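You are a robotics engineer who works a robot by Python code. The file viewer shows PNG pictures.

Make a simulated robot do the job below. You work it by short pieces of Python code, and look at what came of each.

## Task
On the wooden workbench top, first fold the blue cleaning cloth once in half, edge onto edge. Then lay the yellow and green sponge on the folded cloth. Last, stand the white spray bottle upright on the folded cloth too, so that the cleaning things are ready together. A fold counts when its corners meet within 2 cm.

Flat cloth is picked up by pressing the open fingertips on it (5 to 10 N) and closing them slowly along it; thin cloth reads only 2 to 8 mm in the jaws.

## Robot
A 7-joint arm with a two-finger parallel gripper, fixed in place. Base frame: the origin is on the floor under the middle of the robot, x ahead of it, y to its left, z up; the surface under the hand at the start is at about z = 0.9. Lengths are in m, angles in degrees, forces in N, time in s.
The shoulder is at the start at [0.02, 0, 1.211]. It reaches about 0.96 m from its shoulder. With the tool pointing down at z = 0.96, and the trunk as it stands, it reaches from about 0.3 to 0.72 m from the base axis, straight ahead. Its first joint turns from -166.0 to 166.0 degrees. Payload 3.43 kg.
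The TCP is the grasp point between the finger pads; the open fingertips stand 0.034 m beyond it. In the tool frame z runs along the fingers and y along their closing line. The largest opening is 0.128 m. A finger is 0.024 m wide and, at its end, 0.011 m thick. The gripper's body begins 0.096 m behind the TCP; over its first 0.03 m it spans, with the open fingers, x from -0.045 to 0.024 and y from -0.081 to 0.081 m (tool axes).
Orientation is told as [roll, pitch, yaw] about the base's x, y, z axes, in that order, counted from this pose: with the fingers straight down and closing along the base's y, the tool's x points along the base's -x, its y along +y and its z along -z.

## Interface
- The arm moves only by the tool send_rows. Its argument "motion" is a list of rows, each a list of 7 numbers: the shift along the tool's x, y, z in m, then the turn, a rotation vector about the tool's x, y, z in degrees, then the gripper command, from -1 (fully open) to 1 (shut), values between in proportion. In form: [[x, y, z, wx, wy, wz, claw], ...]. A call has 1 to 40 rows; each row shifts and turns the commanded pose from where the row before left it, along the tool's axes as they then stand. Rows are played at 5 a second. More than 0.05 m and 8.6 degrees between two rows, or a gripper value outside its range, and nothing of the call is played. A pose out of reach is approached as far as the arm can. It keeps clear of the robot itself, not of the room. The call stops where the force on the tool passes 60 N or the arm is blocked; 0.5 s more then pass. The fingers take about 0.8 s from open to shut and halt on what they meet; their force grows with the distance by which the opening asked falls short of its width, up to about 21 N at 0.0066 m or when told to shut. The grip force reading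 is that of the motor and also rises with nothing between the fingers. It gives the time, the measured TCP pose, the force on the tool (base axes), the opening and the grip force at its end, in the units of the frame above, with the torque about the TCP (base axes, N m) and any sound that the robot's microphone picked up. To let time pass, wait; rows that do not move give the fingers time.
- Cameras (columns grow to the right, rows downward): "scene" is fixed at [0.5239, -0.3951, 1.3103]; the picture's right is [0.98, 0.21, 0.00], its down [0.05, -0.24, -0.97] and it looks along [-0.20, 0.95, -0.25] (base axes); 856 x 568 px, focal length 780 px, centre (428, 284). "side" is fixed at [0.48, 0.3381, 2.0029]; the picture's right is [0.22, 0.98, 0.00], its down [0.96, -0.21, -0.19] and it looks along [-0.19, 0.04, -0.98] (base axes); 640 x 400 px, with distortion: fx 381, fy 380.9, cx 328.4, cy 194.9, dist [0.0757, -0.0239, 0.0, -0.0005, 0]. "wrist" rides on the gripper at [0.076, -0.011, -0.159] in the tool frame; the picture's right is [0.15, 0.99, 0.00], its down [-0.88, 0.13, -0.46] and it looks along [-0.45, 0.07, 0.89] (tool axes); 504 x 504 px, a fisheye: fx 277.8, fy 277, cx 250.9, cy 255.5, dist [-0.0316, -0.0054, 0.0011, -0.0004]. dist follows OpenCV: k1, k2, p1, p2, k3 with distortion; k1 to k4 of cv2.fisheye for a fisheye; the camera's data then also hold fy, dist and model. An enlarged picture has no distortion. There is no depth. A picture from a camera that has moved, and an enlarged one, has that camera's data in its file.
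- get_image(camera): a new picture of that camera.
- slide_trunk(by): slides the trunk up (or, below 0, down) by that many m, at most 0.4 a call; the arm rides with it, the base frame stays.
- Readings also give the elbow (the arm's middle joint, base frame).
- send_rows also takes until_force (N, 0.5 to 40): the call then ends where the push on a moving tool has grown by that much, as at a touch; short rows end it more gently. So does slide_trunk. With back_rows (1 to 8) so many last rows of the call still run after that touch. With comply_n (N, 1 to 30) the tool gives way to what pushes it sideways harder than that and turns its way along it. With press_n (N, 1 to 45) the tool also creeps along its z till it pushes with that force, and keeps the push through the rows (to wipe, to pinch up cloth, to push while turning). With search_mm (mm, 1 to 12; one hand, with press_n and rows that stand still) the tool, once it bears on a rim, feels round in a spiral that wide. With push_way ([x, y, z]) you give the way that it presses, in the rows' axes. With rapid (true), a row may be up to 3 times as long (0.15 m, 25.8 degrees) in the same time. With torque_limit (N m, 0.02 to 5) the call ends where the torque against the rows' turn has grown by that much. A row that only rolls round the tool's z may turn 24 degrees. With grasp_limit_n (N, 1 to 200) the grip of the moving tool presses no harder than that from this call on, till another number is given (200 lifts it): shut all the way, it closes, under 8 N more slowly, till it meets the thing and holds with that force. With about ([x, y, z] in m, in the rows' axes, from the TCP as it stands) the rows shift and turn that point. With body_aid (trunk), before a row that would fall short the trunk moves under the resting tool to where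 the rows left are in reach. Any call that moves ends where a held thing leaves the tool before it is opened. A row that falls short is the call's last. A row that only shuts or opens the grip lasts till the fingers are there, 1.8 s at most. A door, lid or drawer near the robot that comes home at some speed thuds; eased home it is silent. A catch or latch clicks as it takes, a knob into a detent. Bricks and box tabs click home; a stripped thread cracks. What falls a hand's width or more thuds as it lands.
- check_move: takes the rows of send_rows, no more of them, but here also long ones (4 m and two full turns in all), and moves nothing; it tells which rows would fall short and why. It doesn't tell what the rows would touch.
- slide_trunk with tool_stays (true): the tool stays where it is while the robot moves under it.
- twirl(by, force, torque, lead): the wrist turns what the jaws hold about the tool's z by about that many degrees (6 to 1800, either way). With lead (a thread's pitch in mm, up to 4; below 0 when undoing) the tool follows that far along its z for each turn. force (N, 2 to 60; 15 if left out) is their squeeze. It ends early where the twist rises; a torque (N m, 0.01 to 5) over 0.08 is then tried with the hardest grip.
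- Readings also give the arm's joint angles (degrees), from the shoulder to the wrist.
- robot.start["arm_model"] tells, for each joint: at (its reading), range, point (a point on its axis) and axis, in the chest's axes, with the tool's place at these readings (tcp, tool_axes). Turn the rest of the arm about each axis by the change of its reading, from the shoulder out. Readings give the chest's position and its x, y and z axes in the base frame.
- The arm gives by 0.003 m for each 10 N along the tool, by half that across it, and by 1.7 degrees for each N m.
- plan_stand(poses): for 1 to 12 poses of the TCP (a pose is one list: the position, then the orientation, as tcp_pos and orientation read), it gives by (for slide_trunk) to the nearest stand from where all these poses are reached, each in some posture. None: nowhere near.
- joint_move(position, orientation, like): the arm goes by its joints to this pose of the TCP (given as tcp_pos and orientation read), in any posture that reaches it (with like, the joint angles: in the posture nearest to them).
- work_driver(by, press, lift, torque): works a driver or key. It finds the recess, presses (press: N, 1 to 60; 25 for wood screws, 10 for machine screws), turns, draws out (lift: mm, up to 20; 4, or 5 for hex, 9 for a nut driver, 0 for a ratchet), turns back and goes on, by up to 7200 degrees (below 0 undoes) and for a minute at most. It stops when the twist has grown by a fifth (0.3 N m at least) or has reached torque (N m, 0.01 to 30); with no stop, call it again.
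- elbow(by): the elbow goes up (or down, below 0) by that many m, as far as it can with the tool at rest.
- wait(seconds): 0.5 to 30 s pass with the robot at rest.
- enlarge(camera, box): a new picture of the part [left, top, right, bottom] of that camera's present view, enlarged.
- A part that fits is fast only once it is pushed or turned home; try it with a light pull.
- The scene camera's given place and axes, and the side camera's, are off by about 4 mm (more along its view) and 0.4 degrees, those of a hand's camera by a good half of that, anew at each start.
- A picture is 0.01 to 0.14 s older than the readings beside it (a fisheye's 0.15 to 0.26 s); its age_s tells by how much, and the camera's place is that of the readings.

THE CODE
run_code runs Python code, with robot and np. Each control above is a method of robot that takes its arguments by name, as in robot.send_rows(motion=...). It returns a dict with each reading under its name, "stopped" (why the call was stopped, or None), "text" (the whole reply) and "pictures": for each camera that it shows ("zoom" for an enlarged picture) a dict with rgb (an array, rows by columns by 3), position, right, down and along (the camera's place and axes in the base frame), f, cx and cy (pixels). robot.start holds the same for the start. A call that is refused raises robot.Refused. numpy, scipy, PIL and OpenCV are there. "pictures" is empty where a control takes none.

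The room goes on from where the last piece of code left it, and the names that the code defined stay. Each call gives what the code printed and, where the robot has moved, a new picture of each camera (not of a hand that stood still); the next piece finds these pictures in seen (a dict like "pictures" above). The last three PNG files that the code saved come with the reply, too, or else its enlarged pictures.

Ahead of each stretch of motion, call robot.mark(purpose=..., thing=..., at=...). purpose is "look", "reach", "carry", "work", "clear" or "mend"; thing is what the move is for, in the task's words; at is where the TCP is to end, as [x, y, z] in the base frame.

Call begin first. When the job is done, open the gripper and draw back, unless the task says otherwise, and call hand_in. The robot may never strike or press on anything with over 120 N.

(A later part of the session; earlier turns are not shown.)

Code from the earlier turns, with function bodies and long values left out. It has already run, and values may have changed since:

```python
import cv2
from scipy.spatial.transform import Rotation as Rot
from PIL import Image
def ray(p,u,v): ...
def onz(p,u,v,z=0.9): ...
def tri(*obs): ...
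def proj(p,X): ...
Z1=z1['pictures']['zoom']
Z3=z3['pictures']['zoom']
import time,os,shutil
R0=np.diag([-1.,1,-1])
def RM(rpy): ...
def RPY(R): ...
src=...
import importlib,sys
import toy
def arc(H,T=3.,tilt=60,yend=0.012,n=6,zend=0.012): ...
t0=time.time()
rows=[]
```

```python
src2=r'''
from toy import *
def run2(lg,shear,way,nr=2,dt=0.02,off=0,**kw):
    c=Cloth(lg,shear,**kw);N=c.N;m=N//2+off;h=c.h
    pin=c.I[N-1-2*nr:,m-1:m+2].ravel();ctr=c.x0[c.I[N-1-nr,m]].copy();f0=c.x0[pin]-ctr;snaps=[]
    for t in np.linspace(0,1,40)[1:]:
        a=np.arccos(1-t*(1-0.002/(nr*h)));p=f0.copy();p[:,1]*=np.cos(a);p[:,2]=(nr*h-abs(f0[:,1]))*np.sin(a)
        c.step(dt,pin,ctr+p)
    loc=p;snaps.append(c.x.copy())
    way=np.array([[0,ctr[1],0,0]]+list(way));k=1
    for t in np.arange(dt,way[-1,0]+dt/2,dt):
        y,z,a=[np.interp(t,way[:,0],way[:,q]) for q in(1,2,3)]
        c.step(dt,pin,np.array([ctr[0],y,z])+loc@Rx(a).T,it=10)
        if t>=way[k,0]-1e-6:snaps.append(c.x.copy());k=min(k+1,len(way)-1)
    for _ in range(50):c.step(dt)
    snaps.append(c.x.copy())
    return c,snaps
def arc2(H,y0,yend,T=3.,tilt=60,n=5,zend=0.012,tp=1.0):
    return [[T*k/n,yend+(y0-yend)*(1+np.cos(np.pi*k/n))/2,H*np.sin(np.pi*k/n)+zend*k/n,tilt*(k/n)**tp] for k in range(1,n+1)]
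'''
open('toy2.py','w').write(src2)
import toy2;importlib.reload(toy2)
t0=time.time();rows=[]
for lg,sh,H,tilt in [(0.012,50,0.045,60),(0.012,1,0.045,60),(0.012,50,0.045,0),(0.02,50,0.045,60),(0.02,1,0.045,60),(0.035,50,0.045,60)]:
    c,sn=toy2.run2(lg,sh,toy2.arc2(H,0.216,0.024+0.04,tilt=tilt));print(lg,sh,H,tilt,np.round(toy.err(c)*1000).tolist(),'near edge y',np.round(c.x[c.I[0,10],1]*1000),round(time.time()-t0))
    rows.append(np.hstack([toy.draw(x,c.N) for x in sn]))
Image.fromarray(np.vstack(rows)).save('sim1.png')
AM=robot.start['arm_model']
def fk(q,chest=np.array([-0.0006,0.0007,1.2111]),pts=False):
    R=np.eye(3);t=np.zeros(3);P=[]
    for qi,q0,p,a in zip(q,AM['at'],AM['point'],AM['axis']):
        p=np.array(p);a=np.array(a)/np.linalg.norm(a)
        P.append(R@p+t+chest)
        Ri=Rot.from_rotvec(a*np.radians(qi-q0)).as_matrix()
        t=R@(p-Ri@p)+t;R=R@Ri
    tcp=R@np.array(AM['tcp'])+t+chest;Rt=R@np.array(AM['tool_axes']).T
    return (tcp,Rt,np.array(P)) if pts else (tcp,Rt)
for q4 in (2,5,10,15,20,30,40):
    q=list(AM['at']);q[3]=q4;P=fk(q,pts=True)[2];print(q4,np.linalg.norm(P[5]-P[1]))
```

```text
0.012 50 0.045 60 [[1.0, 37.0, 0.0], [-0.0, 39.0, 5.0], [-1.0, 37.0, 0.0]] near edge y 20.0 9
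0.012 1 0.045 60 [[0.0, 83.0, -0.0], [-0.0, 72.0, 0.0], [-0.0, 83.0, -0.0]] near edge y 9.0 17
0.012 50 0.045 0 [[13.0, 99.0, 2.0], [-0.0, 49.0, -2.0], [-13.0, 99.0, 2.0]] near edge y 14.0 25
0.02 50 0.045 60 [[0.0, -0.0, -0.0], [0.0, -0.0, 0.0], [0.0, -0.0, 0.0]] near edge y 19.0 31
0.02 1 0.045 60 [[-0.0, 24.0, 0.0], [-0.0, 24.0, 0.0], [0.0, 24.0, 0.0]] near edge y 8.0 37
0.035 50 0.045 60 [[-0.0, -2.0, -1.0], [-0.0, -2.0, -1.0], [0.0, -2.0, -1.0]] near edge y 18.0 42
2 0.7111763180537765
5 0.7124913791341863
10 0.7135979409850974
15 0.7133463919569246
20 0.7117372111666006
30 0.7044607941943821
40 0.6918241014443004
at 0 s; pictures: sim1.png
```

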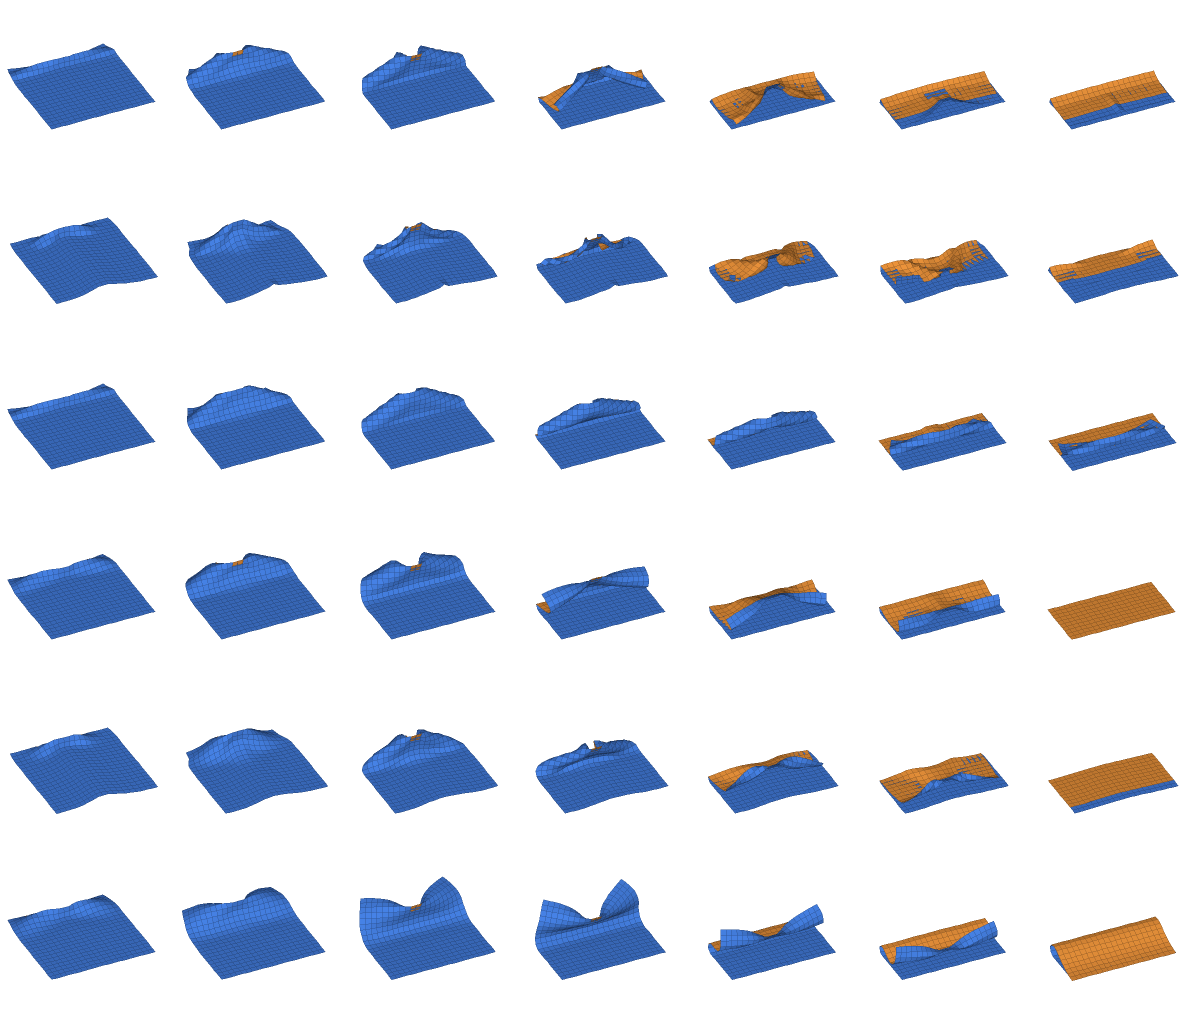

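```python
from scipy.interpolate import CubicSpline, PchipInterpolator
from scipy.spatial.transform import Slerp, RotationSpline
def cloth_mask(rgb):
    h=cv2.cvtColor(np.ascontiguousarray(rgb),cv2.COLOR_RGB2HSV)
    m=((h[...,0]>95)&(h[...,0]<115)&(h[...,1]>70)&(h[...,2]>30)).astype(np.uint8)
    n,l,st,_=cv2.connectedComponentsWithStats(m);k=1+np.argmax(st[1:,4]);return (l==k).astype(np.uint8)
def outline(p,z):
    c=max(cv2.findContours(cloth_mask(p['rgb']),cv2.RETR_EXTERNAL,cv2.CHAIN_APPROX_NONE)[0],key=len)[:,0]
    return np.array([onz(p,u,v,z) for u,v in c])
O=outline(Z3,0.906)
for x in np.arange(0.40,0.63,0.02):
    m=abs(O[:,0]-x)<0.001;print(round(x,2),O[m,1].min().round(4),O[m,1].max().round(4))
last=robot.start
def cur(): return np.array(last['tcp_pos'],float),RM(last['orientation'])
def G(w): return float(np.clip(1-w/0.064,-1,1))
def to_rows(poses,start=None):
    p,R=start or cur();rows=[]
    for p1,R1,g in poses:
        d=R.T@(np.array(p1)-p);w=Rot.from_matrix(R.T@R1).as_rotvec(degrees=True)
        rows.append([float(v) for v in (*d,*w,g)]);p,R=np.array(p1),R1
    return rows
def path(way,g0,v=0.04,w=7.0,start=None,ease=True,n=None):
    # smooth path through way=[(pos,R,grip),...] from the present pose
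    p,R=start or cur();P=np.array([p]+[a[0] for a in way],float);Rs=Rot.from_matrix([R]+[a[1] for a in way]);Gs=[g0]+[a[2] for a in way]
    seg=np.maximum(np.linalg.norm(np.diff(P,axis=0),axis=1)/v,np.degrees((Rs[:-1].inv()*Rs[1:]).magnitude())/w)+1e-6
    t=np.r_[0,np.cumsum(seg)];fp=PchipInterpolator(t,P);fr=Slerp(t,Rs)
    u=np.linspace(0,t[-1],600);PP=fp(u);RR=fr(u)
    c=np.r_[0,np.cumsum(np.maximum(np.linalg.norm(np.diff(PP,axis=0),axis=1)/v,np.degrees((RR[:-1].inv()*RR[1:]).magnitude())/w)+1e-9)]
    n=n or int(np.ceil(c[-1]))+(2 if ease else 0)
    sp=np.minimum(1,np.minimum(np.arange(n)+1,n-np.arange(n))/3.) if ease else np.ones(n)
    uu=np.clip(np.interp(np.cumsum(sp)/sp.sum()*c[-1],c,u),0,t[-1])
    return [(fp(a),fr(a).as_matrix(),float(np.interp(a,t,Gs))) for a in uu]
def show(r):
    global last
    last=r
    print({k:r.get(k) for k in('stopped','clock','tcp_pos','orientation','force','torque','width','grip_force','joint angles','elbow','chest position')})
    for l in r['text'].split('\n'):
        if 'sound' in l.lower() or 'heard' in l.lower():print(l)
def go(poses,start=None,**kw):
    rows=to_rows(poses,start)
    for i in range(0,len(rows),40):
        r=robot.send_rows(motion=rows[i:i+40],**kw);show(r)
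        if r['stopped']:break
    return r
Rp=RM([0,-5,5])
ap=path([([0.38,0.505,1.09],RM([0,-4,4]),G(0.05)),([0.494,0.533,0.975],Rp,G(0.030))],-1)
print(len(ap));print(robot.check_move(motion=to_rows(ap+[([0.497,0.535,0.934],Rp,G(0.03))]))['text'])
```

```text
0.4 0.2993 0.5382
0.42 0.3034 0.5406
0.44 0.3081 0.5438
0.46 0.311 0.5479
0.48 0.3117 0.5519
0.5 0.3134 0.5543
0.52 0.3143 0.5551
0.54 0.3168 0.5538
0.56 0.3194 0.5538
0.58 0.3208 0.5537
0.6 0.3213 0.5552
0.62 0.3201 0.5331
14
every row is in reach
at 0 s; pictures: scene, wrist, side
```

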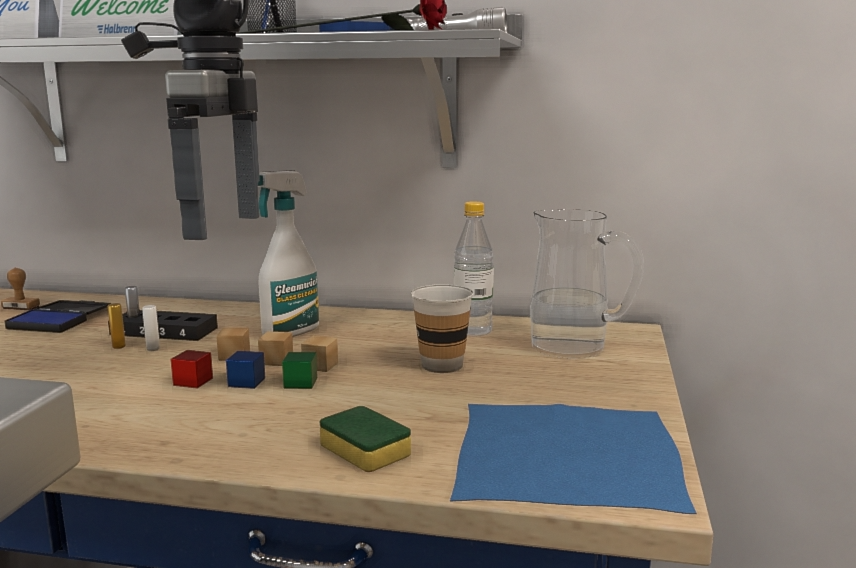

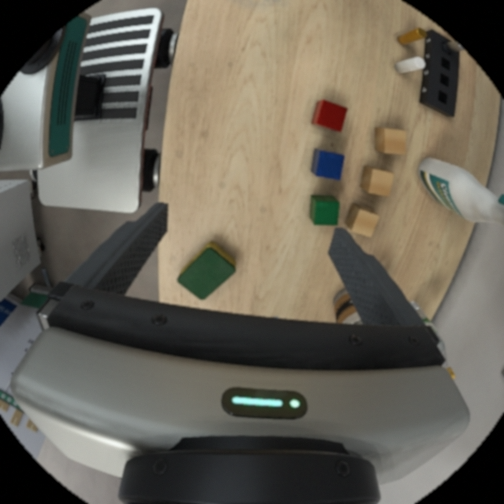

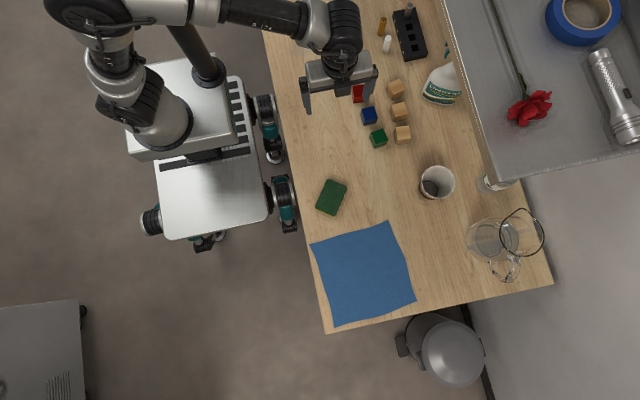

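```python
robot.mark(purpose='reach',thing='blue cleaning cloth',at=[0.497,0.532,0.936])
ap=path([([0.38,0.505,1.08],RM([0,-4,4]),G(0.05)),([0.495,0.532,0.963],Rp,G(0.030))],-1)
r=go(ap)
a1=robot.enlarge(camera='wrist',box=[150,130,350,330])['pictures']['zoom']
a2=robot.enlarge(camera='scene',box=[490,330,640,430])['pictures']['zoom']
```

```text
{'stopped': None, 'clock': 3.6, 'tcp_pos': [0.4939, 0.5313, 0.9627], 'orientation': [-0.2, -4.7, 5.1], 'force': [0.1, -0.2, 0.0], 'torque': [0.04, 0.01, -0.01], 'width': 0.0301, 'grip_force': 0.1, 'joint angles': [-47.6, 72.2, 6.5, 36.0, -10.5, 68.9, 47.8], 'elbow': [0.2558, 0.2616, 1.2851], 'chest position': [-0.0006, 0.0008, 1.2111]}
at 4 s; pictures: scene, wrist, side, 025_zoom.png, 026_zoom.png
```

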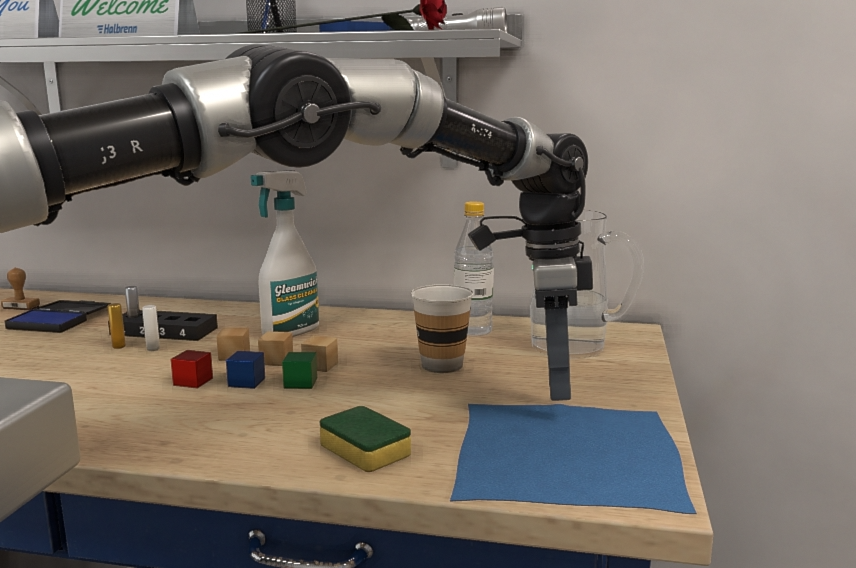

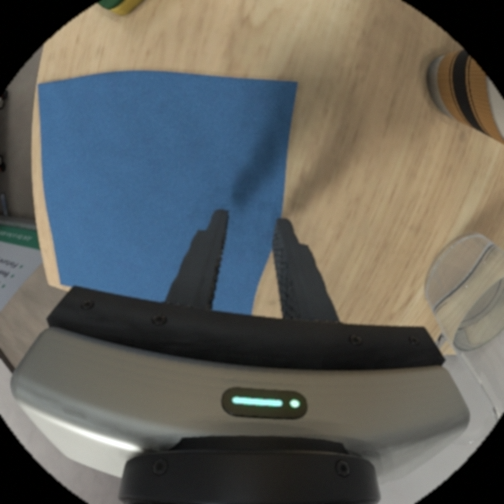

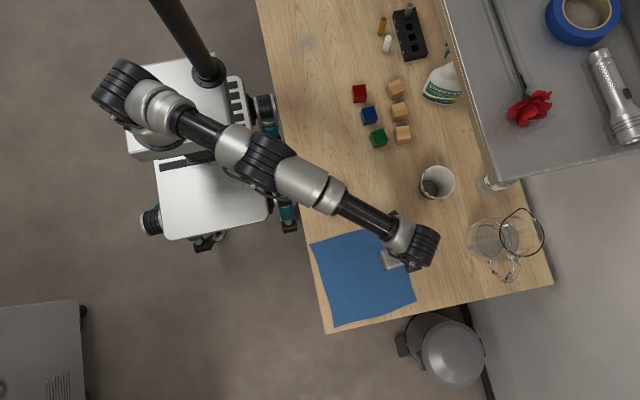

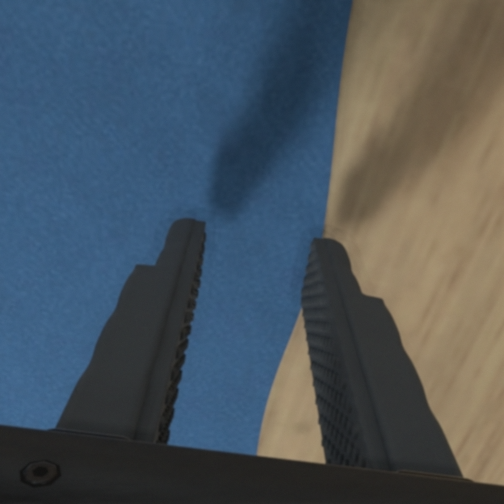

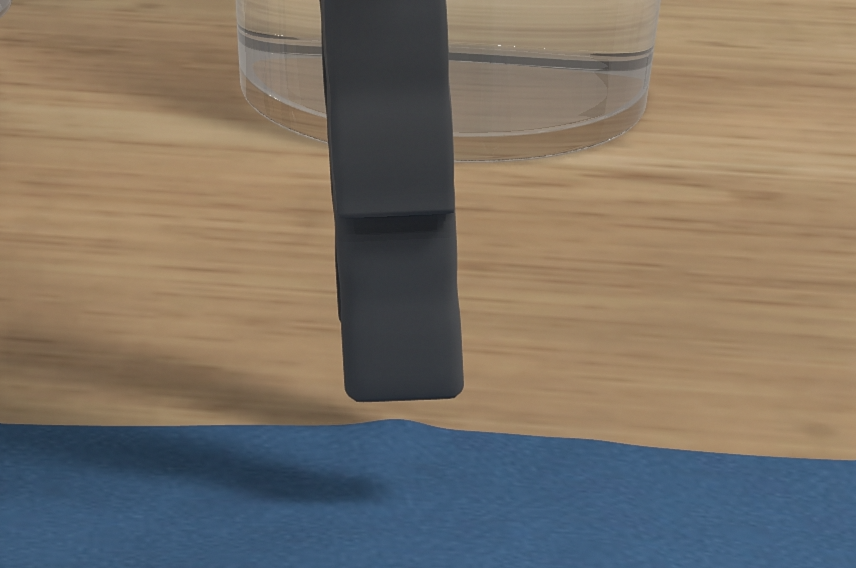

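```python
W1=seen['wrist'];S1=seen['scene'];D1=seen['side']
for z in (0.901,0.906):
    print('z',z,'corners',onz(W1,38.5,85,z),onz(W1,297,82.5,z),onz(W1,61,284,z))
    print(' edge',[onz(a1,u,v,z)[:2].round(4).tolist() for u,v in [(353,0),(337,120),(326,225),(300,315),(280,360),(259,440)]])
p,R=cur()
print('tips pred',proj(a1,[p+R@[0.012,-0.015,0.034],p+R@[0.012,0.015,0.034]]))
print('tips scene pred',proj(a2,[p+R@[0.012,-0.02,0.034],p+R@[-0.012,-0.02,0.034]]))
print(tri((W1,38.5,85),(Z1,57,414)),tri((W1,297,82.5),(Z1,108,138)),tri((W1,38.5,85),(Z3,160,126)))
b1=robot.enlarge(camera='scene',box=[225,160,345,345])['pictures']['zoom']
```

```text
z 0.901 corners [0.4007 0.3024 0.901 ] [0.3809 0.5379 0.901 ] [0.6331 0.3227 0.901 ]
 edge [[0.4141, 0.5424], [0.4501, 0.5486], [0.4879, 0.5562], [0.5283, 0.5575], [0.5521, 0.5553], [0.599, 0.5574]]
z 0.906 corners [0.4008 0.3073 0.906 ] [0.3815 0.5373 0.906 ] [0.6278 0.3271 0.906 ]
 edge [[0.4139, 0.5417], [0.4491, 0.5477], [0.486, 0.5552], [0.5254, 0.5564], [0.5487, 0.5543], [0.5945, 0.5563]]
tips pred [[215.6343 224.3631]
 [305.1884 237.1155]]
tips scene pred [[340.7709 422.0801]
 [453.0223 418.8166]]
(array([0.4002, 0.3036, 0.9023]), [0.0005657490764143529, 0.000565749076414271]) (array([0.3812, 0.537 , 0.9081]), [0.0005371058434617922, 0.0005371058434617328]) (array([0.4001, 0.298 , 0.8966]), [0.0004834161645021368, 0.00048341616450221043])
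at 4 s; pictures: 028_zoom.png
```

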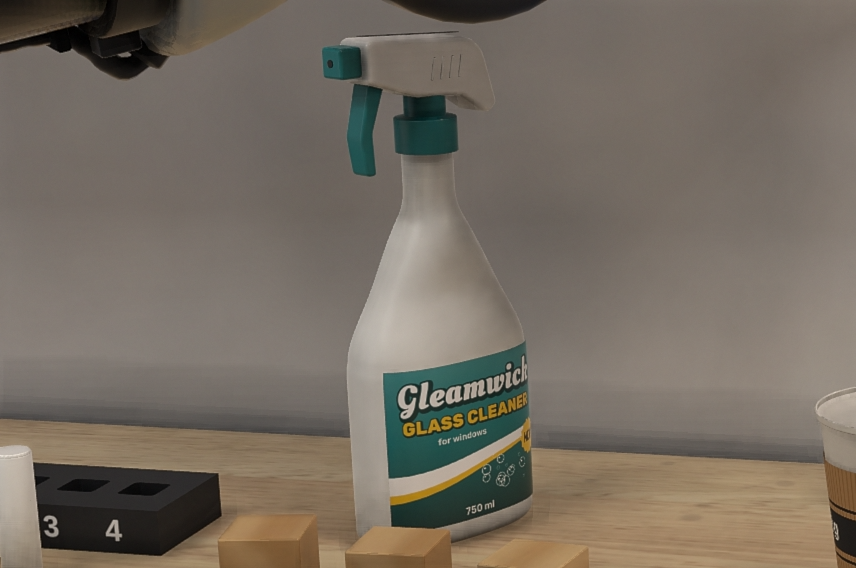

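```python
g30=G(0.030)
dn=path([([0.4965,0.533,0.943],Rp,g30),([0.497,0.533,0.931],Rp,g30)],g30,v=0.004,ease=False)
r=go(dn,until_force=4)
if r['stopped'] and r['tcp_pos'][2]<0.942:
    robot.mark(purpose='work',thing='blue cleaning cloth',at=r['tcp_pos'])
    rows=[[0,0,0,0,0,0,g30]]*3+[[0,0,0,0,0,0,float(g)] for g in np.linspace(g30,1,11)[1:]]+[[0,0,0,0,0,0,1]]
    r=robot.send_rows(motion=rows,press_n=7);show(r)
a1=robot.enlarge(camera='wrist',box=[150,130,350,330])['pictures']['zoom']
a2=robot.enlarge(camera='scene',box=[440,360,720,530])['pictures']['zoom']
```

```text
{'stopped': "stopped in row 8: the force on the tool changed by as much as was asked; the commanded pose now lies on the row's line, as far along as the tool got", 'clock': 5.9, 'tcp_pos': [0.498, 0.5337, 0.9363], 'orientation': [0.3, -5.2, 5.1], 'force': [0.4, -0.7, 0.5], 'torque': [0.01, 0.01, -0.02], 'width': 0.0301, 'grip_force': 0.0, 'joint angles': [-47.5, 75.1, 6.4, 34.5, -10.4, 66.7, 47.6], 'elbow': [0.2588, 0.2652, 1.2685], 'chest position': [-0.0006, 0.0007, 1.2111]}
{'stopped': None, 'clock': 9.8, 'tcp_pos': [0.4989, 0.5337, 0.9377], 'orientation': [0.3, -5.1, 5.0], 'force': [-1.1, -0.5, 6.9], 'torque': [-0.01, 0.08, 0.01], 'width': 0.007, 'grip_force': 16.7, 'joint angles': [-47.5, 76.1, 6.4, 32.7, -10.3, 67.8, 47.5], 'elbow': [0.2587, 0.2651, 1.2633], 'chest position': [-0.001, 0.0003, 1.2111]}
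at 10 s; pictures: scene, wrist, side, 031_zoom.png, 032_zoom.png
```

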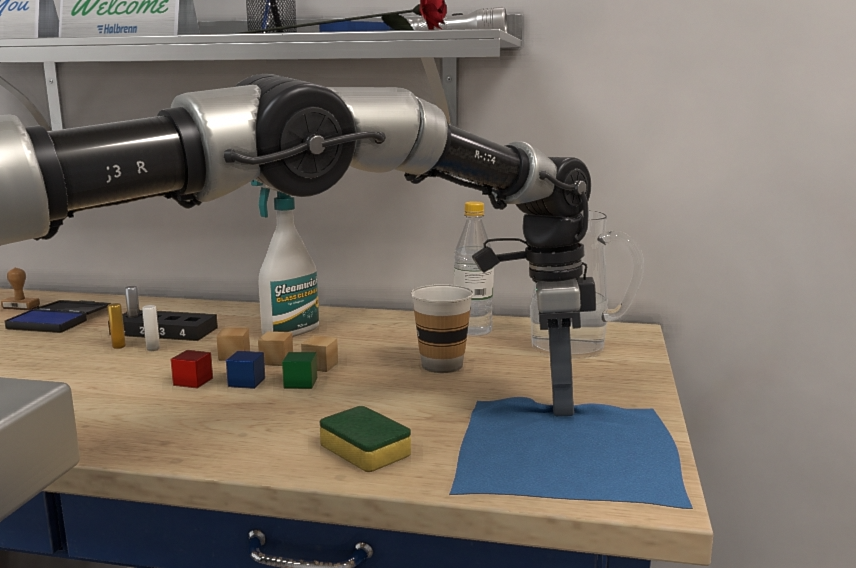

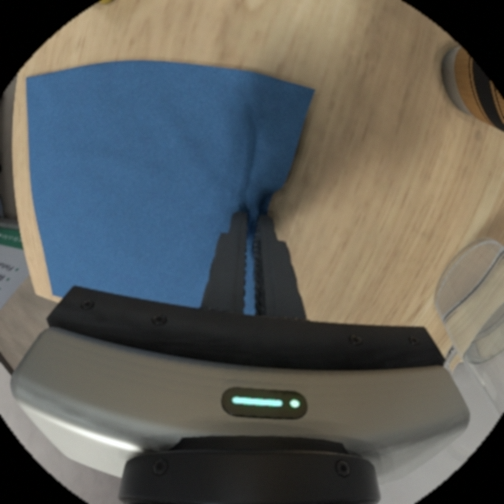

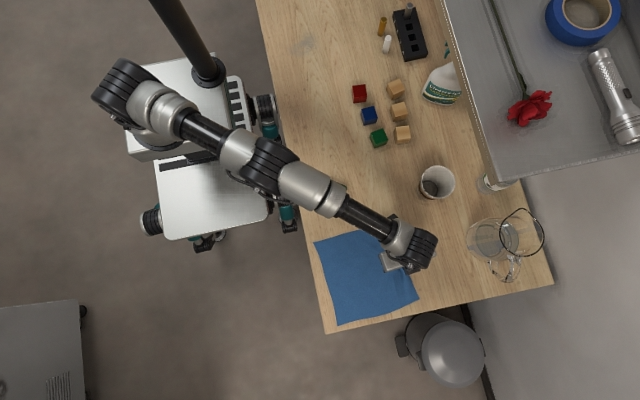

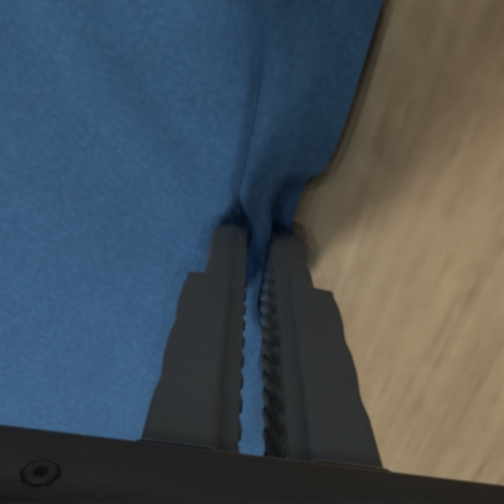

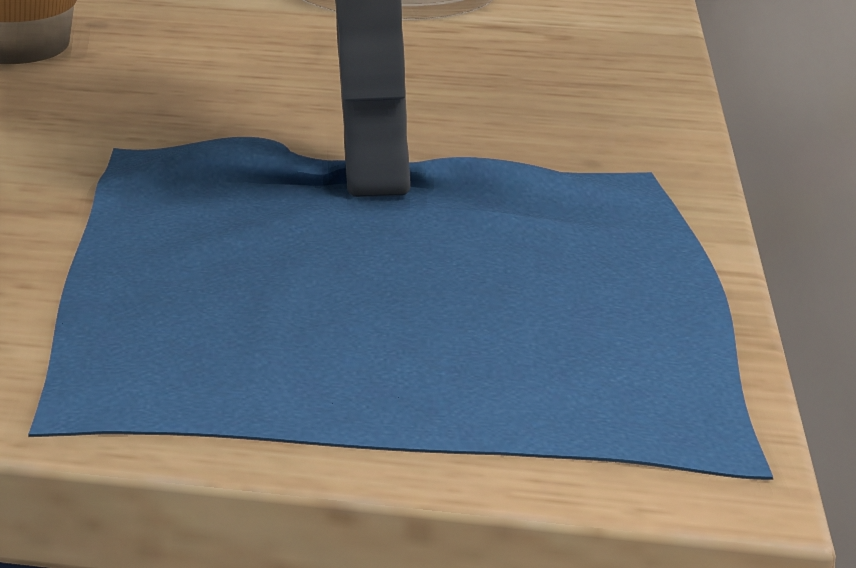

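```python
p0,Rpin=cur();tip0=p0+Rpin@[0,0,0.034];print(tip0)
ex=np.array([np.cos(np.radians(5)),np.sin(np.radians(5)),0]);ey=np.array([-ex[1],ex[0],0]);ez=np.array([0,0,1.])
def foldpose(sd,h,tilt,dx=0,g=1):
    R=Rot.from_rotvec(ex*np.radians(tilt)).as_matrix()@Rpin
    return (tip0-ey*sd+ez*h+ex*dx-R@[0,0,0.034],R,g)
first=path([foldpose(0.008,0.022,4),foldpose(0.04,0.048,18),foldpose(0.09,0.056,36)],1,v=0.014,w=4.5)
rest=[foldpose(0.14,0.045,52),foldpose(0.18,0.02,65)]
chk=robot.check_move(motion=to_rows(first+rest))['text'];print(len(first),chk)
if 'every row' in chk:
    robot.mark(purpose='work',thing='blue cleaning cloth',at=[float(v) for v in rest[-1][0]])
    r=go(first)
    a2=robot.enlarge(camera='scene',box=[440,330,720,530])['pictures']['zoom']
    a3=robot.enlarge(camera='side',box=[290,200,440,340])['pictures']['zoom']
```

```text
[0.5019 0.5341 0.9038]
12 every row is in reach
{'stopped': None, 'clock': 12.7, 'tcp_pos': [0.5074, 0.4245, 0.9808], 'orientation': [36.3, -4.3, 2.1], 'force': [-0.8, 0.1, 0.4], 'torque': [0.0, 0.0, 0.0], 'width': 0.007, 'grip_force': 16.6, 'joint angles': [-4.7, 55.6, 37.4, 90.1, 5.6, 22.5, 14.8], 'elbow': [0.3283, 0.0495, 1.393], 'chest position': [-0.0007, 0.0008, 1.2111]}
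at 13 s; pictures: scene, wrist, side, 036_zoom.png, 037_zoom.png
```

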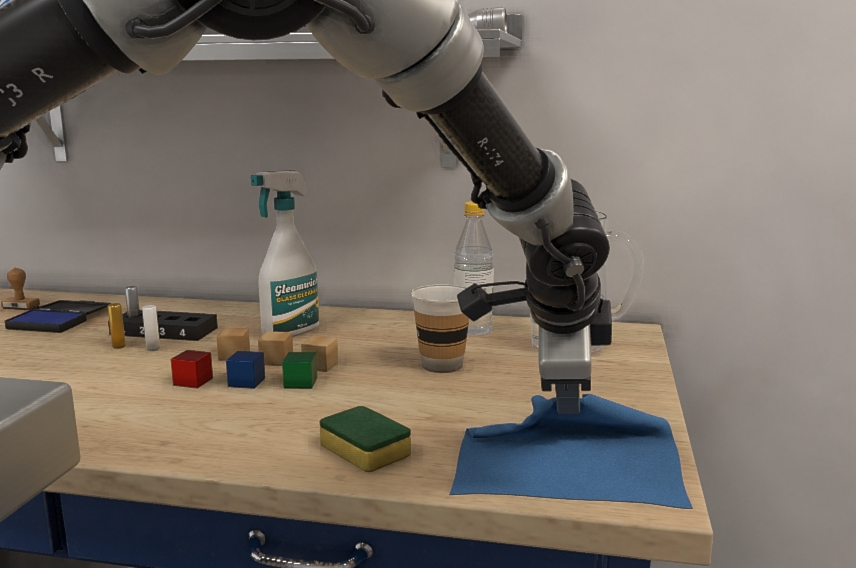

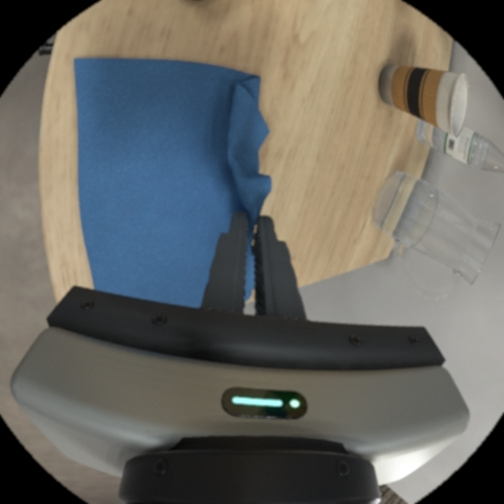

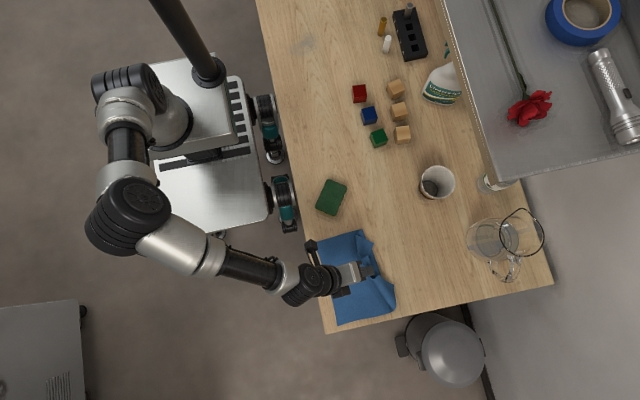

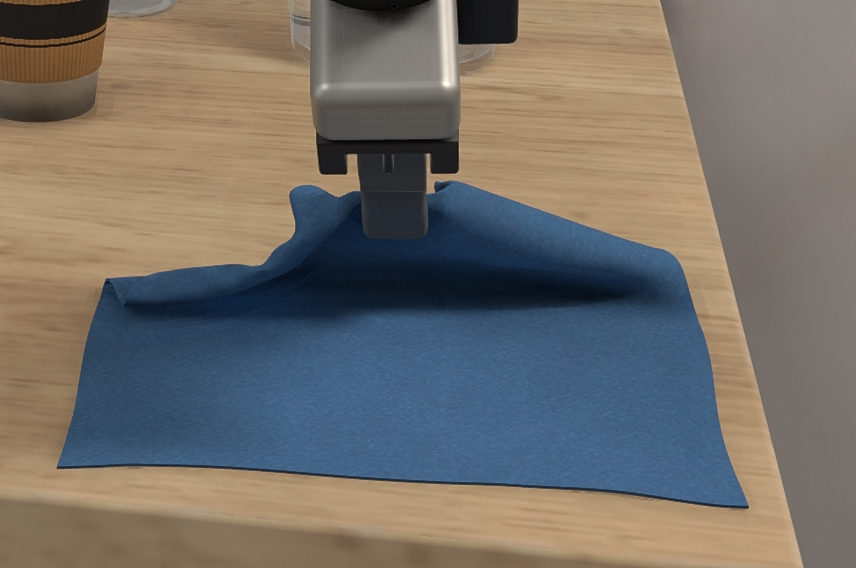

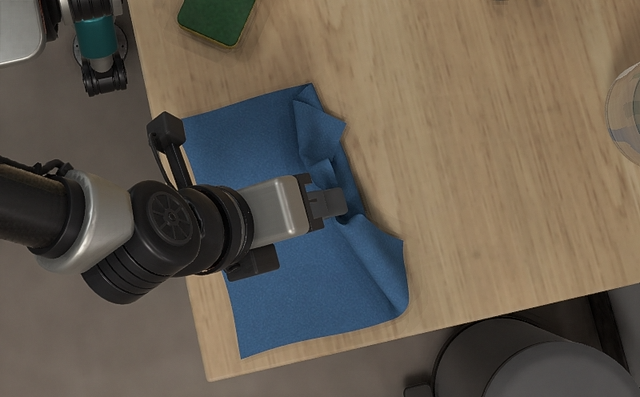

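```python
W2=seen['wrist'];S2=seen['scene'];D2=seen['side']
c1=robot.enlarge(camera='side',box=[345,220,410,325])['pictures']['zoom']
c2=robot.enlarge(camera='wrist',box=[170,50,340,220])['pictures']['zoom']
c3=robot.enlarge(camera='scene',box=[455,375,585,460])['pictures']['zoom']
```

```text
at 13 s; pictures: 039_zoom.png, 040_zoom.png, 041_zoom.png
```

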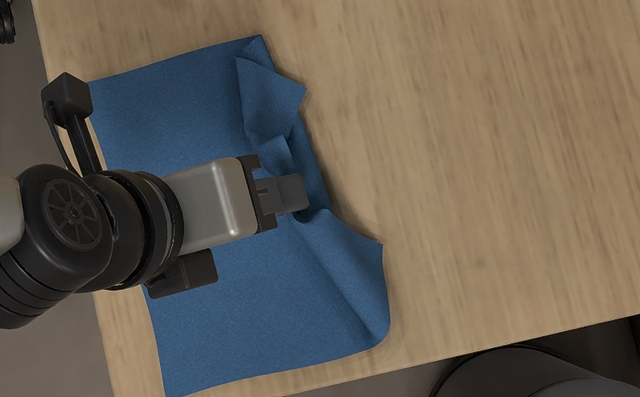

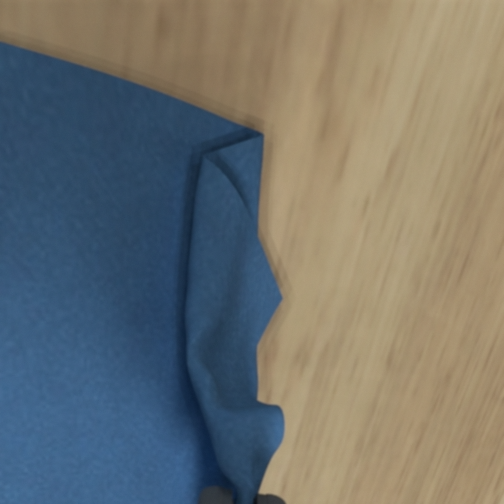

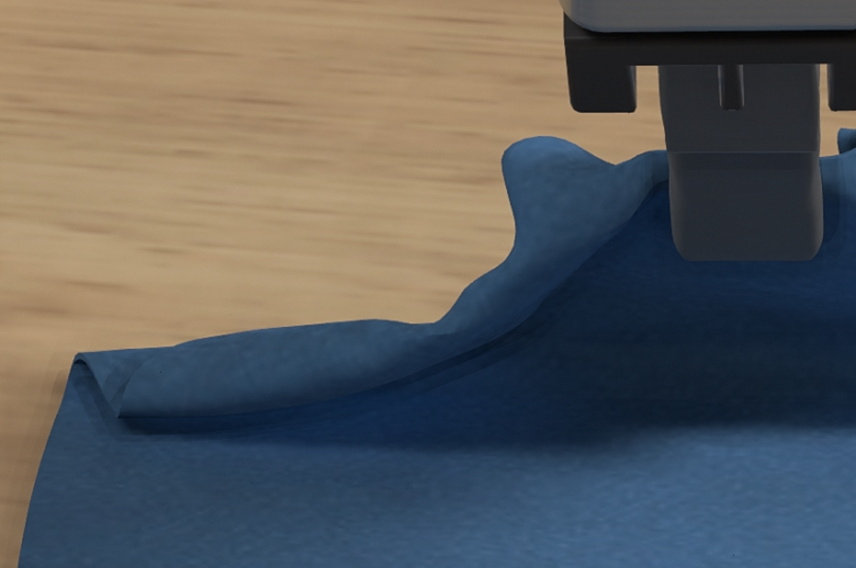

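```python
# small corrections of the fixed cameras, from the fingertip and the table height
def shift(p,d):
    q=dict(p);q['position']=np.array(p['position'])+d;return q
dS=np.array([0,0,-0.005]);dD=np.array([0,0.002,0])
A_=tri((shift(c1,dD),262,35),(c2,263,133),(shift(c3,dS),77,355));B_=tri((shift(c1,dD),236,57),(c2,202,153),(shift(c3,dS),120,416));C_=tri((shift(c1,dD),306,88),(c2,283,297))
NL=tri((shift(a3,dD),176,120),(W2,74.5,58.5),(shift(a2,dS),57,467));NL2=tri((W2,74.5,58.5),(shift(a2,dS),57,467))
NR=tri((shift(a3,dD),241,358),(shift(a2,dS),748,506))
for n,v in zip('A B C NL NL2 NR'.split(),(A_,B_,C_,NL,NL2,NR)):print(n,v)
print(np.linalg.norm(A_[0]-NL2[0]),np.linalg.norm(A_[0]-B_[0]),np.linalg.norm(C_[0]-B_[0]))
print('right corner',onz(shift(c1,dD),383,244,0.903),onz(shift(c1,dD),383,244,0.92))
print('left hump',tri((shift(c1,dD),284,136),(c2,278,410),(shift(c3,dS),520,142)))
d1=robot.enlarge(camera='scene',box=[570,375,700,460])['pictures']['zoom']
d2=robot.enlarge(camera='side',box=[355,265,415,325])['pictures']['zoom']
d3=robot.enlarge(camera='side',box=[345,222,400,277])['pictures']['zoom']
```

```text
A (array([0.3911, 0.4587, 0.9048]), [0.000829519341880323, 0.00151017581250833, 0.0007696288998961261])
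B (array([0.4026, 0.436 , 0.9049]), [0.0010372210698267985, 0.0015151018443437107, 0.0004834029774568697])
C (array([0.4368, 0.4825, 0.9041]), [0.000713239239013021, 0.0007132392390130895])
NL (array([0.3969, 0.3149, 0.8977]), [0.002151498794433598, 0.0021501086624700055, 8.501619671960935e-05])
NL2 (array([0.3969, 0.3129, 0.8988]), [0.00038986340431164065, 0.0003898634043117033])
NR (array([0.6355, 0.3306, 0.9018]), [0.0011198681147973296, 0.0011198681147973563])
0.14600970831240231 0.025373725385479873 0.05775031686233418
right corner [0.5609 0.5109 0.903 ] [0.5596 0.5083 0.92  ]
left hump (array([0.4688, 0.452 , 0.9542]), [0.0006736805476981354, 0.003215403447201913, 0.002737066596594053])
at 13 s; pictures: 042_zoom.png, 043_zoom.png, 044_zoom.png
```

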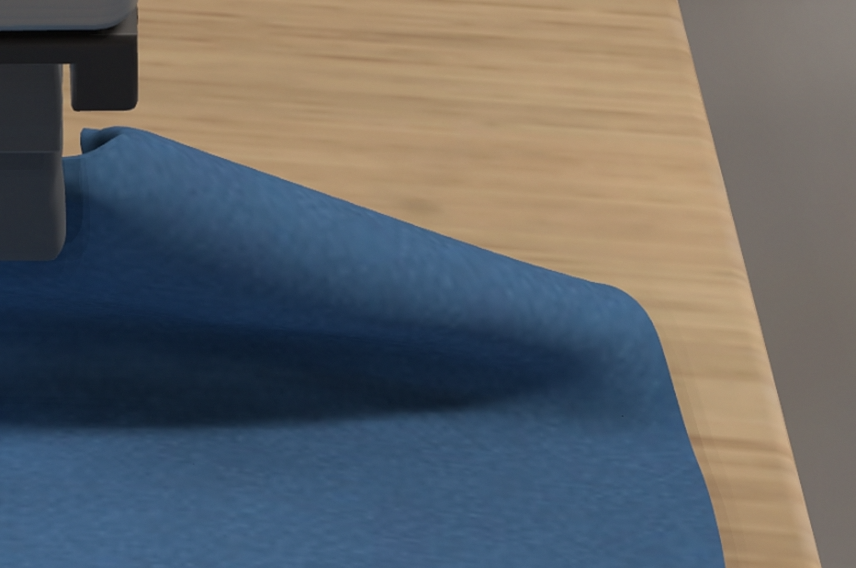

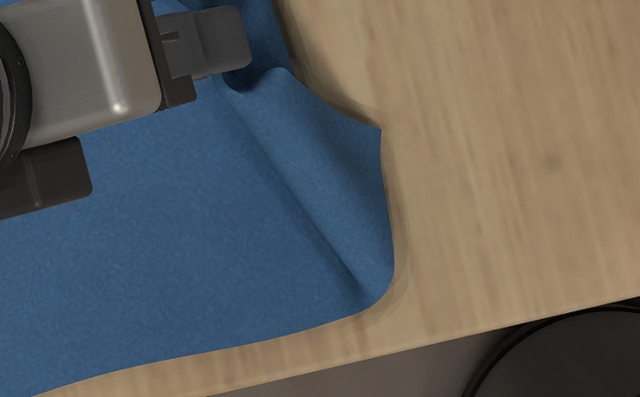

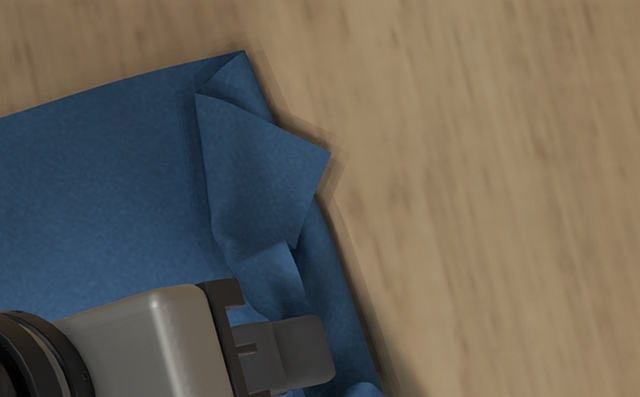

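```python
src3=r'''
import os
os.environ['OPENBLAS_NUM_THREADS']='1'
import numpy as np, scipy.sparse as sp, copy
from scipy.linalg import cholesky_banded, cho_solve_banded
from scipy.spatial import cKDTree
from scipy.spatial.transform import Rotation as Rot
def closest_bary(p,a,b,c):
    ab=b-a;ac=c-a;ap=p-a;d00=(ab*ab).sum(1);d01=(ab*ac).sum(1);d11=(ac*ac).sum(1);d20=(ap*ab).sum(1);d21=(ap*ac).sum(1)
    den=d00*d11-d01*d01+1e-20;v=(d11*d20-d01*d21)/den;w=(d00*d21-d01*d20)/den;B=np.stack([1-v-w,v,w],1)
    out=(B<0).any(1);best=np.full(len(p),np.inf);V=(a,b,c);B2=B.copy()
    for i,j in((0,1),(1,2),(2,0)):
        e=V[j]-V[i];t=np.clip(((p-V[i])*e).sum(1)/(e*e).sum(1),0,1);d=((V[i]+t[:,None]*e-p)**2).sum(1)
        m=out&(d<best);best[m]=d[m];B2[m]=0;B2[m,i]=1-t[m];B2[m,j]=t[m]
    return B2
class Cloth:
    def __init__(s,lg=0.014,diag=0,N=17,L=0.24,mu=0.6,muc=0.5,Ks=300.,Kd=300.,damp=2.0,th=0.002):
        s.N=N;s.h=h=L/(N-1);s.mu=mu;s.muc=muc;s.damp=damp;s.n=n=N*N;s.th=th
        jj,ii=np.meshgrid(range(N),range(N),indexing='ij')
        s.x=np.stack([ii*h-L/2,jj*h,0*ii*1.0],-1).reshape(-1,3);s.x0=s.x.copy();s.v=0*s.x
        w=np.ones(N);w[[0,-1]]=.6;s.m=np.outer(w,w).ravel()*h*h
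        I=np.arange(n).reshape(N,N);s.I=I;T=[]
        for j in range(N-1):
            for i in range(N-1):
                a,b,c,d=I[j,i],I[j,i+1],I[j+1,i+1],I[j+1,i];k=diag if diag<2 else (i+j+diag)%2
                T+=[(a,b,c),(a,c,d)] if k==0 else [(a,b,d),(b,c,d)]
        s.T=np.array(T);ed={}
        for t in T:
            for k in range(3):ed.setdefault(tuple(sorted((t[k],t[(k+1)%3]))),[]).append(t[(k+2)%3])
        E=np.array(list(ed));s.a,s.b=E.T;s.l0=np.linalg.norm(s.x[s.a]-s.x[s.b],axis=1);s.k=np.where(s.l0>1.1*h,Kd,Ks)
        Q=np.zeros((n,n));cot=lambda u,v:u@v/np.linalg.norm(np.cross(u,v));X=s.x0
        for (p,q),o in ed.items():
            if len(o)==2:
                e0=X[q]-X[p];c1=cot(e0,X[o[0]]-X[p]);c2=cot(e0,X[o[1]]-X[p]);c3=cot(-e0,X[o[0]]-X[q]);c4=cot(-e0,X[o[1]]-X[q])
                K=np.array([c3+c4,c1+c2,-c1-c3,-c2-c4]);ix=[p,q,*o];Q[np.ix_(ix,ix)]+=np.outer(K,K)/h**2
        zz=.5*X[:,1]**2;Q*=9.81*lg**3*L*(L-h)/(zz@Q@zz);Q[abs(Q)<1e-12]=0;s.Q=sp.csr_matrix(Q)
        s.bw=3*(2*N+1)+3;s.nd=3*n
        Q3=sp.kron(s.Q,sp.eye(3)).tocoo();s.H0=np.zeros((s.bw,s.nd));mk=(Q3.row>=Q3.col)&(Q3.data!=0)
        np.add.at(s.H0,(Q3.row[mk]-Q3.col[mk],Q3.col[mk]),Q3.data[mk])
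        lo,hi=s.a,s.b;r,c=np.meshgrid(range(3),range(3),indexing='ij');s.tl=np.tril_indices(3)
        ix=lambda R,C:(R-C)*s.nd+C
        s.idx=np.concatenate([ix(3*lo[:,None]+s.tl[0],3*lo[:,None]+s.tl[1]).ravel(),ix(3*hi[:,None]+s.tl[0],3*hi[:,None]+s.tl[1]).ravel(),ix(3*hi[:,None]+r.ravel(),3*lo[:,None]+c.ravel()).ravel()])
        al=np.arange(n);s.didx=ix(3*al[:,None]+s.tl[0],3*al[:,None]+s.tl[1])
        s.kc=s.m*9.81/1e-4;s.fn=s.m*9.81;s.x[:,2]=-1e-4
        s.SP=np.r_[np.stack([al,al],1),E];s.r0=X[s.SP].mean(1);s.t0=X[s.T].mean(1);s.ks=h*h*9.81/4e-4
    def contacts(s,marg):
        x=s.x;P=x[s.SP].mean(1);C=x[s.T].mean(1)
        pr=cKDTree(P).sparse_distance_matrix(cKDTree(C),0.75*s.h+0.002,output_type='ndarray');i,t=pr['i'],pr['j']
        m=np.linalg.norm(s.r0[i]-s.t0[t],axis=1)>1.25*s.h;i,t=i[m],t[m]
        if not len(i):return None
        T=s.T[t];B=closest_bary(P[i],x[T[:,0]],x[T[:,1]],x[T[:,2]]);d=P[i]-(B[:,:,None]*x[T]).sum(1);l=np.linalg.norm(d,axis=1)+1e-12
        m=l<s.th+marg;i,t,T,B,d,l=i[m],t[m],T[m],B[m],d[m],l[m]
        if not len(i):return None
        n=d/l[:,None];o=np.argsort(l);key=i*2+(n@np.array([.3,.35,.89])>0);_,u=np.unique(key[o],return_index=True);u=o[u]
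        ids=np.c_[s.SP[i[u]],T[u]];W=np.c_[np.full((len(u),2),.5),-B[u]]
        J=sp.csr_matrix((W.ravel(),(np.repeat(np.arange(len(u)),5),ids.ravel())),shape=(len(u),s.n))
        return J,J.T.tocsr(),J.multiply(J).T.tocsr(),n[u],l[u]
    def step(s,dt,pin=None,tgt=None,it=8):
        xo=s.x.copy();y=xo+dt*s.v/(1+s.damp*dt);y[:,2]-=9.81*dt*dt;M=s.m/dt**2;ev=2e-3*dt;kp=150.
        fr=s.mu*s.fn;C=s.contacts(0.004)
        if C:J,JT,J2,cn,l=C;cf=s.muc*s.ks*np.clip(s.th-l,0,0.001)
        def en(x):
            l=np.linalg.norm(x[s.a]-x[s.b],axis=1);u=np.sqrt(((x-xo)[:,:2]**2).sum(1)+ev*ev)
            e=.5*(M[:,None]*(x-y)**2).sum()+.5*(s.k*(l-s.l0)**2).sum()+.5*(x*(s.Q@x)).sum()+.5*(s.kc*np.minimum(x[:,2],0)**2).sum()+(fr*u).sum()
            if pin is not None:e+=.5*kp*((x[pin]-tgt)**2).sum()
            if C:
                e+=.5*s.ks*(np.minimum(((J@x)*cn).sum(1)-s.th,0)**2).sum();u=J@(x-xo);u-=(u*cn).sum(1)[:,None]*cn;e+=(cf*np.sqrt((u*u).sum(1)+ev*ev)).sum()
            return e
        x=xo+dt*s.v*0.9;x[:,2]=np.maximum(x[:,2],np.minimum(xo[:,2],-1e-4));e0=en(x);E3=np.eye(3)
        for _ in range(it):
            d=x[s.a]-x[s.b];l=np.linalg.norm(d,axis=1);u=d/l[:,None];f=(s.k*(l-s.l0))[:,None]*u
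            g=M[:,None]*(x-y)+s.Q@x
            for c in range(3):g[:,c]+=np.bincount(s.a,f[:,c],s.n)-np.bincount(s.b,f[:,c],s.n)
            t=np.maximum(1-s.l0/l,0);Hs=s.k[:,None,None]*((1-t)[:,None,None]*u[:,:,None]*u[:,None,:]+t[:,None,None]*E3)
            Ht=Hs[:,s.tl[0],s.tl[1]].ravel()
            H=s.H0+np.bincount(s.idx,np.concatenate([Ht,Ht,-Hs.ravel()]),s.bw*s.nd).reshape(s.bw,s.nd)
            dg=np.repeat(M[:,None],3,1);pz=np.minimum(x[:,2],0);g[:,2]+=s.kc*pz;dg[:,2]+=s.kc*(pz<0)
            du=(x-xo)[:,:2];un=np.sqrt((du**2).sum(1)+ev*ev);g[:,:2]+=(fr/un)[:,None]*du;dg[:,:2]+=(fr/un)[:,None]
            if pin is not None:g[pin]+=kp*(x[pin]-tgt);dg[pin]+=kp
            H[0]+=dg.ravel()
            if C:
                gp=np.minimum(((J@x)*cn).sum(1)-s.th,0);uu=J@(x-xo);uu-=(uu*cn).sum(1)[:,None]*cn;kt=cf/np.sqrt((uu*uu).sum(1)+ev*ev);kn=s.ks*(gp<0)
                g+=JT@(s.ks*gp[:,None]*cn+kt[:,None]*uu)
                Hc=(kn-kt)[:,None,None]*cn[:,:,None]*cn[:,None,:]+kt[:,None,None]*E3;Dc=(J2@Hc.reshape(-1,9)).reshape(-1,3,3)
                H.ravel()[s.didx]+=Dc[:,s.tl[0],s.tl[1]]
            L=(cholesky_banded(H,lower=True,check_finite=False,overwrite_ab=True),True)
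            sol=lambda r:cho_solve_banded(L,r.ravel(),check_finite=False).reshape(-1,3)
            if not C:dx=sol(-g)
            else:
                off=lambda v:JT@np.einsum('kij,kj->ki',Hc,J@v)-np.einsum('kij,kj->ki',Dc,v)
                r=-g;z=sol(r);p=z.copy();Mp=r.copy();dx=0*g;rz=(r*z).sum();rz0=rz
                for _ in range(6):
                    Ap=Mp+off(p);a=rz/((p*Ap).sum()+1e-30);dx+=a*p;r=r-a*Ap;z=sol(r);r2=(r*z).sum()
                    if r2<2e-3*rz0:break
                    b=r2/rz;rz=r2;p=z+b*p;Mp=r+b*Mp
            al=1.
            for _ in range(8):
                e1=en(x+al*dx)
                if e1<e0:break
                al*=.5
            x=x+al*dx;e0=e1
            if abs(dx).max()<3e-5:break
        s.v=(x-xo)/dt;s.x=x;s.fn=np.minimum(-s.kc*np.minimum(x[:,2],0),s.m*9.81*30)
    def settle(s,T=0.5,hold=True):
        for _ in range(int(T/0.02)):
            if hold and s.pin is not None:s.step(0.02,s.pin,s.p+s.loc@s.R.T)
            else:s.step(0.02)
    def pinch_mid(s):
        N=s.N;m=N//2;h=s.h;s.pin=s.I[N-4:,m-1:m+2].ravel();s.p=np.array([0,0.24-0.026,0.]);s.R=np.eye(3);f0=s.x[s.pin]-s.p
        for t in np.linspace(0,1,40)[1:]:
            hw=h-t*0.0118;hz=np.sqrt(max(h*h-hw*hw,0));yc=-0.004*(1-t)
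            loc=np.array([[(i-1)*h,[yc-hw,yc,yc+hw,yc+hw+h][j],[0,hz,0,0][j]] for j in range(4) for i in range(3)])
            s.step(0.02,s.pin,s.p+loc)
        s.loc=loc
    def move(s,way,v=0.07,w=25.,snaps=None,dt=0.02):
        for p1,R1 in way:
            p0,R0=s.p.copy(),s.R.copy();p1=np.array(p1,float);rv=Rot.from_matrix(R1@R0.T).as_rotvec()
            n=int(max(np.linalg.norm(p1-p0)/v,np.degrees(np.linalg.norm(rv))/w)/dt)+1
            for k in range(1,n+1):
                s.p=p0+(p1-p0)*k/n;s.R=Rot.from_rotvec(rv*k/n).as_matrix()@R0;s.step(dt,s.pin,s.p+s.loc@s.R.T)
            if snaps is not None:snaps.append(s.x.copy())
    def err(s):
        I=s.I;return np.round(1000*np.array([s.x[I[-1,0]]-s.x[I[0,0]],s.x[I[-1,s.N//2]]-s.x[I[0,s.N//2]],s.x[I[-1,-1]]-s.x[I[0,-1]]])[:,:2]).astype(int).tolist()
def Rx(a): return Rot.from_euler('x',a,degrees=True).as_matrix()
def draw(x,T,W=200,el=90,az=0,sc=5.6):
    R=Rot.from_euler('zx',[az,-(90-el)],degrees=True).as_matrix();P=(x-[0,0.11,0.02])@R.T;S=W
    im=np.full((S,S,3),255.);zb=np.full((S,S),-9.);uv=np.stack([S/2+P[:,0]*S/2*sc,S/2-P[:,1]*S/2*sc],1)
    for t in T:
        n=np.cross(P[t[1]]-P[t[0]],P[t[2]]-P[t[0]]);n/=np.linalg.norm(n)+1e-12;q=uv[t]
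        x0,y0=np.maximum(np.floor(q.min(0)).astype(int),0);x1,y1=np.minimum(np.ceil(q.max(0)).astype(int)+1,S)
        A=np.c_[q,np.ones(3)]
        if x1<=x0 or y1<=y0 or abs(np.linalg.det(A))<1e-3:continue
        gx,gy=np.meshgrid(np.arange(x0,x1),np.arange(y0,y1));B=np.stack([gx,gy,np.ones_like(gx)],-1)@np.linalg.inv(A);z=B@P[t,2]
        m=(B>=-1e-6).all(-1)&(z>zb[y0:y1,x0:x1]);zb[y0:y1,x0:x1][m]=z[m]
        im[y0:y1,x0:x1][m]=np.array([70,130,230] if n[2]>0 else [240,150,60])*(.45+.55*abs(n@[.35,.25,.9]))
    e=(abs(np.diff(zb,axis=0,prepend=-9))>0.0035)|(abs(np.diff(zb,axis=1,prepend=-9))>0.0035);im[e]*=.4
    return im.astype(np.uint8)
def fp(sd,h,tilt,dx=0):return (np.array([dx,0.214-sd,h]),Rx(tilt))
def start(kw):
    c=Cloth(**kw);c.pinch_mid();c.move([fp(0.008,0.02,4),fp(0.022,0.037,10),fp(0.04,0.046,18),fp(0.09,0.054,36)],v=0.07);c.settle(0.4);return c
'''
open('toy3.py','w').write(src3)
import toy3;importlib.reload(toy3)
t0=time.time();cs={};ims=[]
for lg,dg in [(0.012,0),(0.016,0),(0.012,2),(0.016,2)]:
    c=toy3.start(dict(lg=lg,diag=dg));cs[lg,dg]=c;I=c.I
    print(lg,dg,np.round(1000*(c.x[[I[-1,0],I[-1,-1]]]-c.x[I[0,0]])).tolist(),round(time.time()-t0))
    ims.append(np.vstack([toy3.draw(c.x,c.T,300),toy3.draw(c.x,c.T,300,el=25)]))
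Image.fromarray(np.hstack(ims)).save('sim1.png')
nl=NL2[0];print('real',[[round(1000*(v-nl)@e) for e in(ex,ey)] for v in (C_[0],np.array([0.561,0.511,0.903]),A_[0],B_[0],NR[0],tip0)])
```

```text
0.012 0 [[19.0, 126.0, 9.0], [218.0, 136.0, 8.0]] 3
0.016 0 [[16.0, 124.0, 9.0], [232.0, 130.0, 26.0]] 6
0.012 2 [[24.0, 136.0, 8.0], [216.0, 136.0, 8.0]] 9
0.016 2 [[16.0, 126.0, 11.0], [224.0, 126.0, 11.0]] 13
real [[55, 166], [181, 183], [7, 146], [16, 122], [239, -3], [124, 211]]
at 13 s; pictures: sim1.png
```

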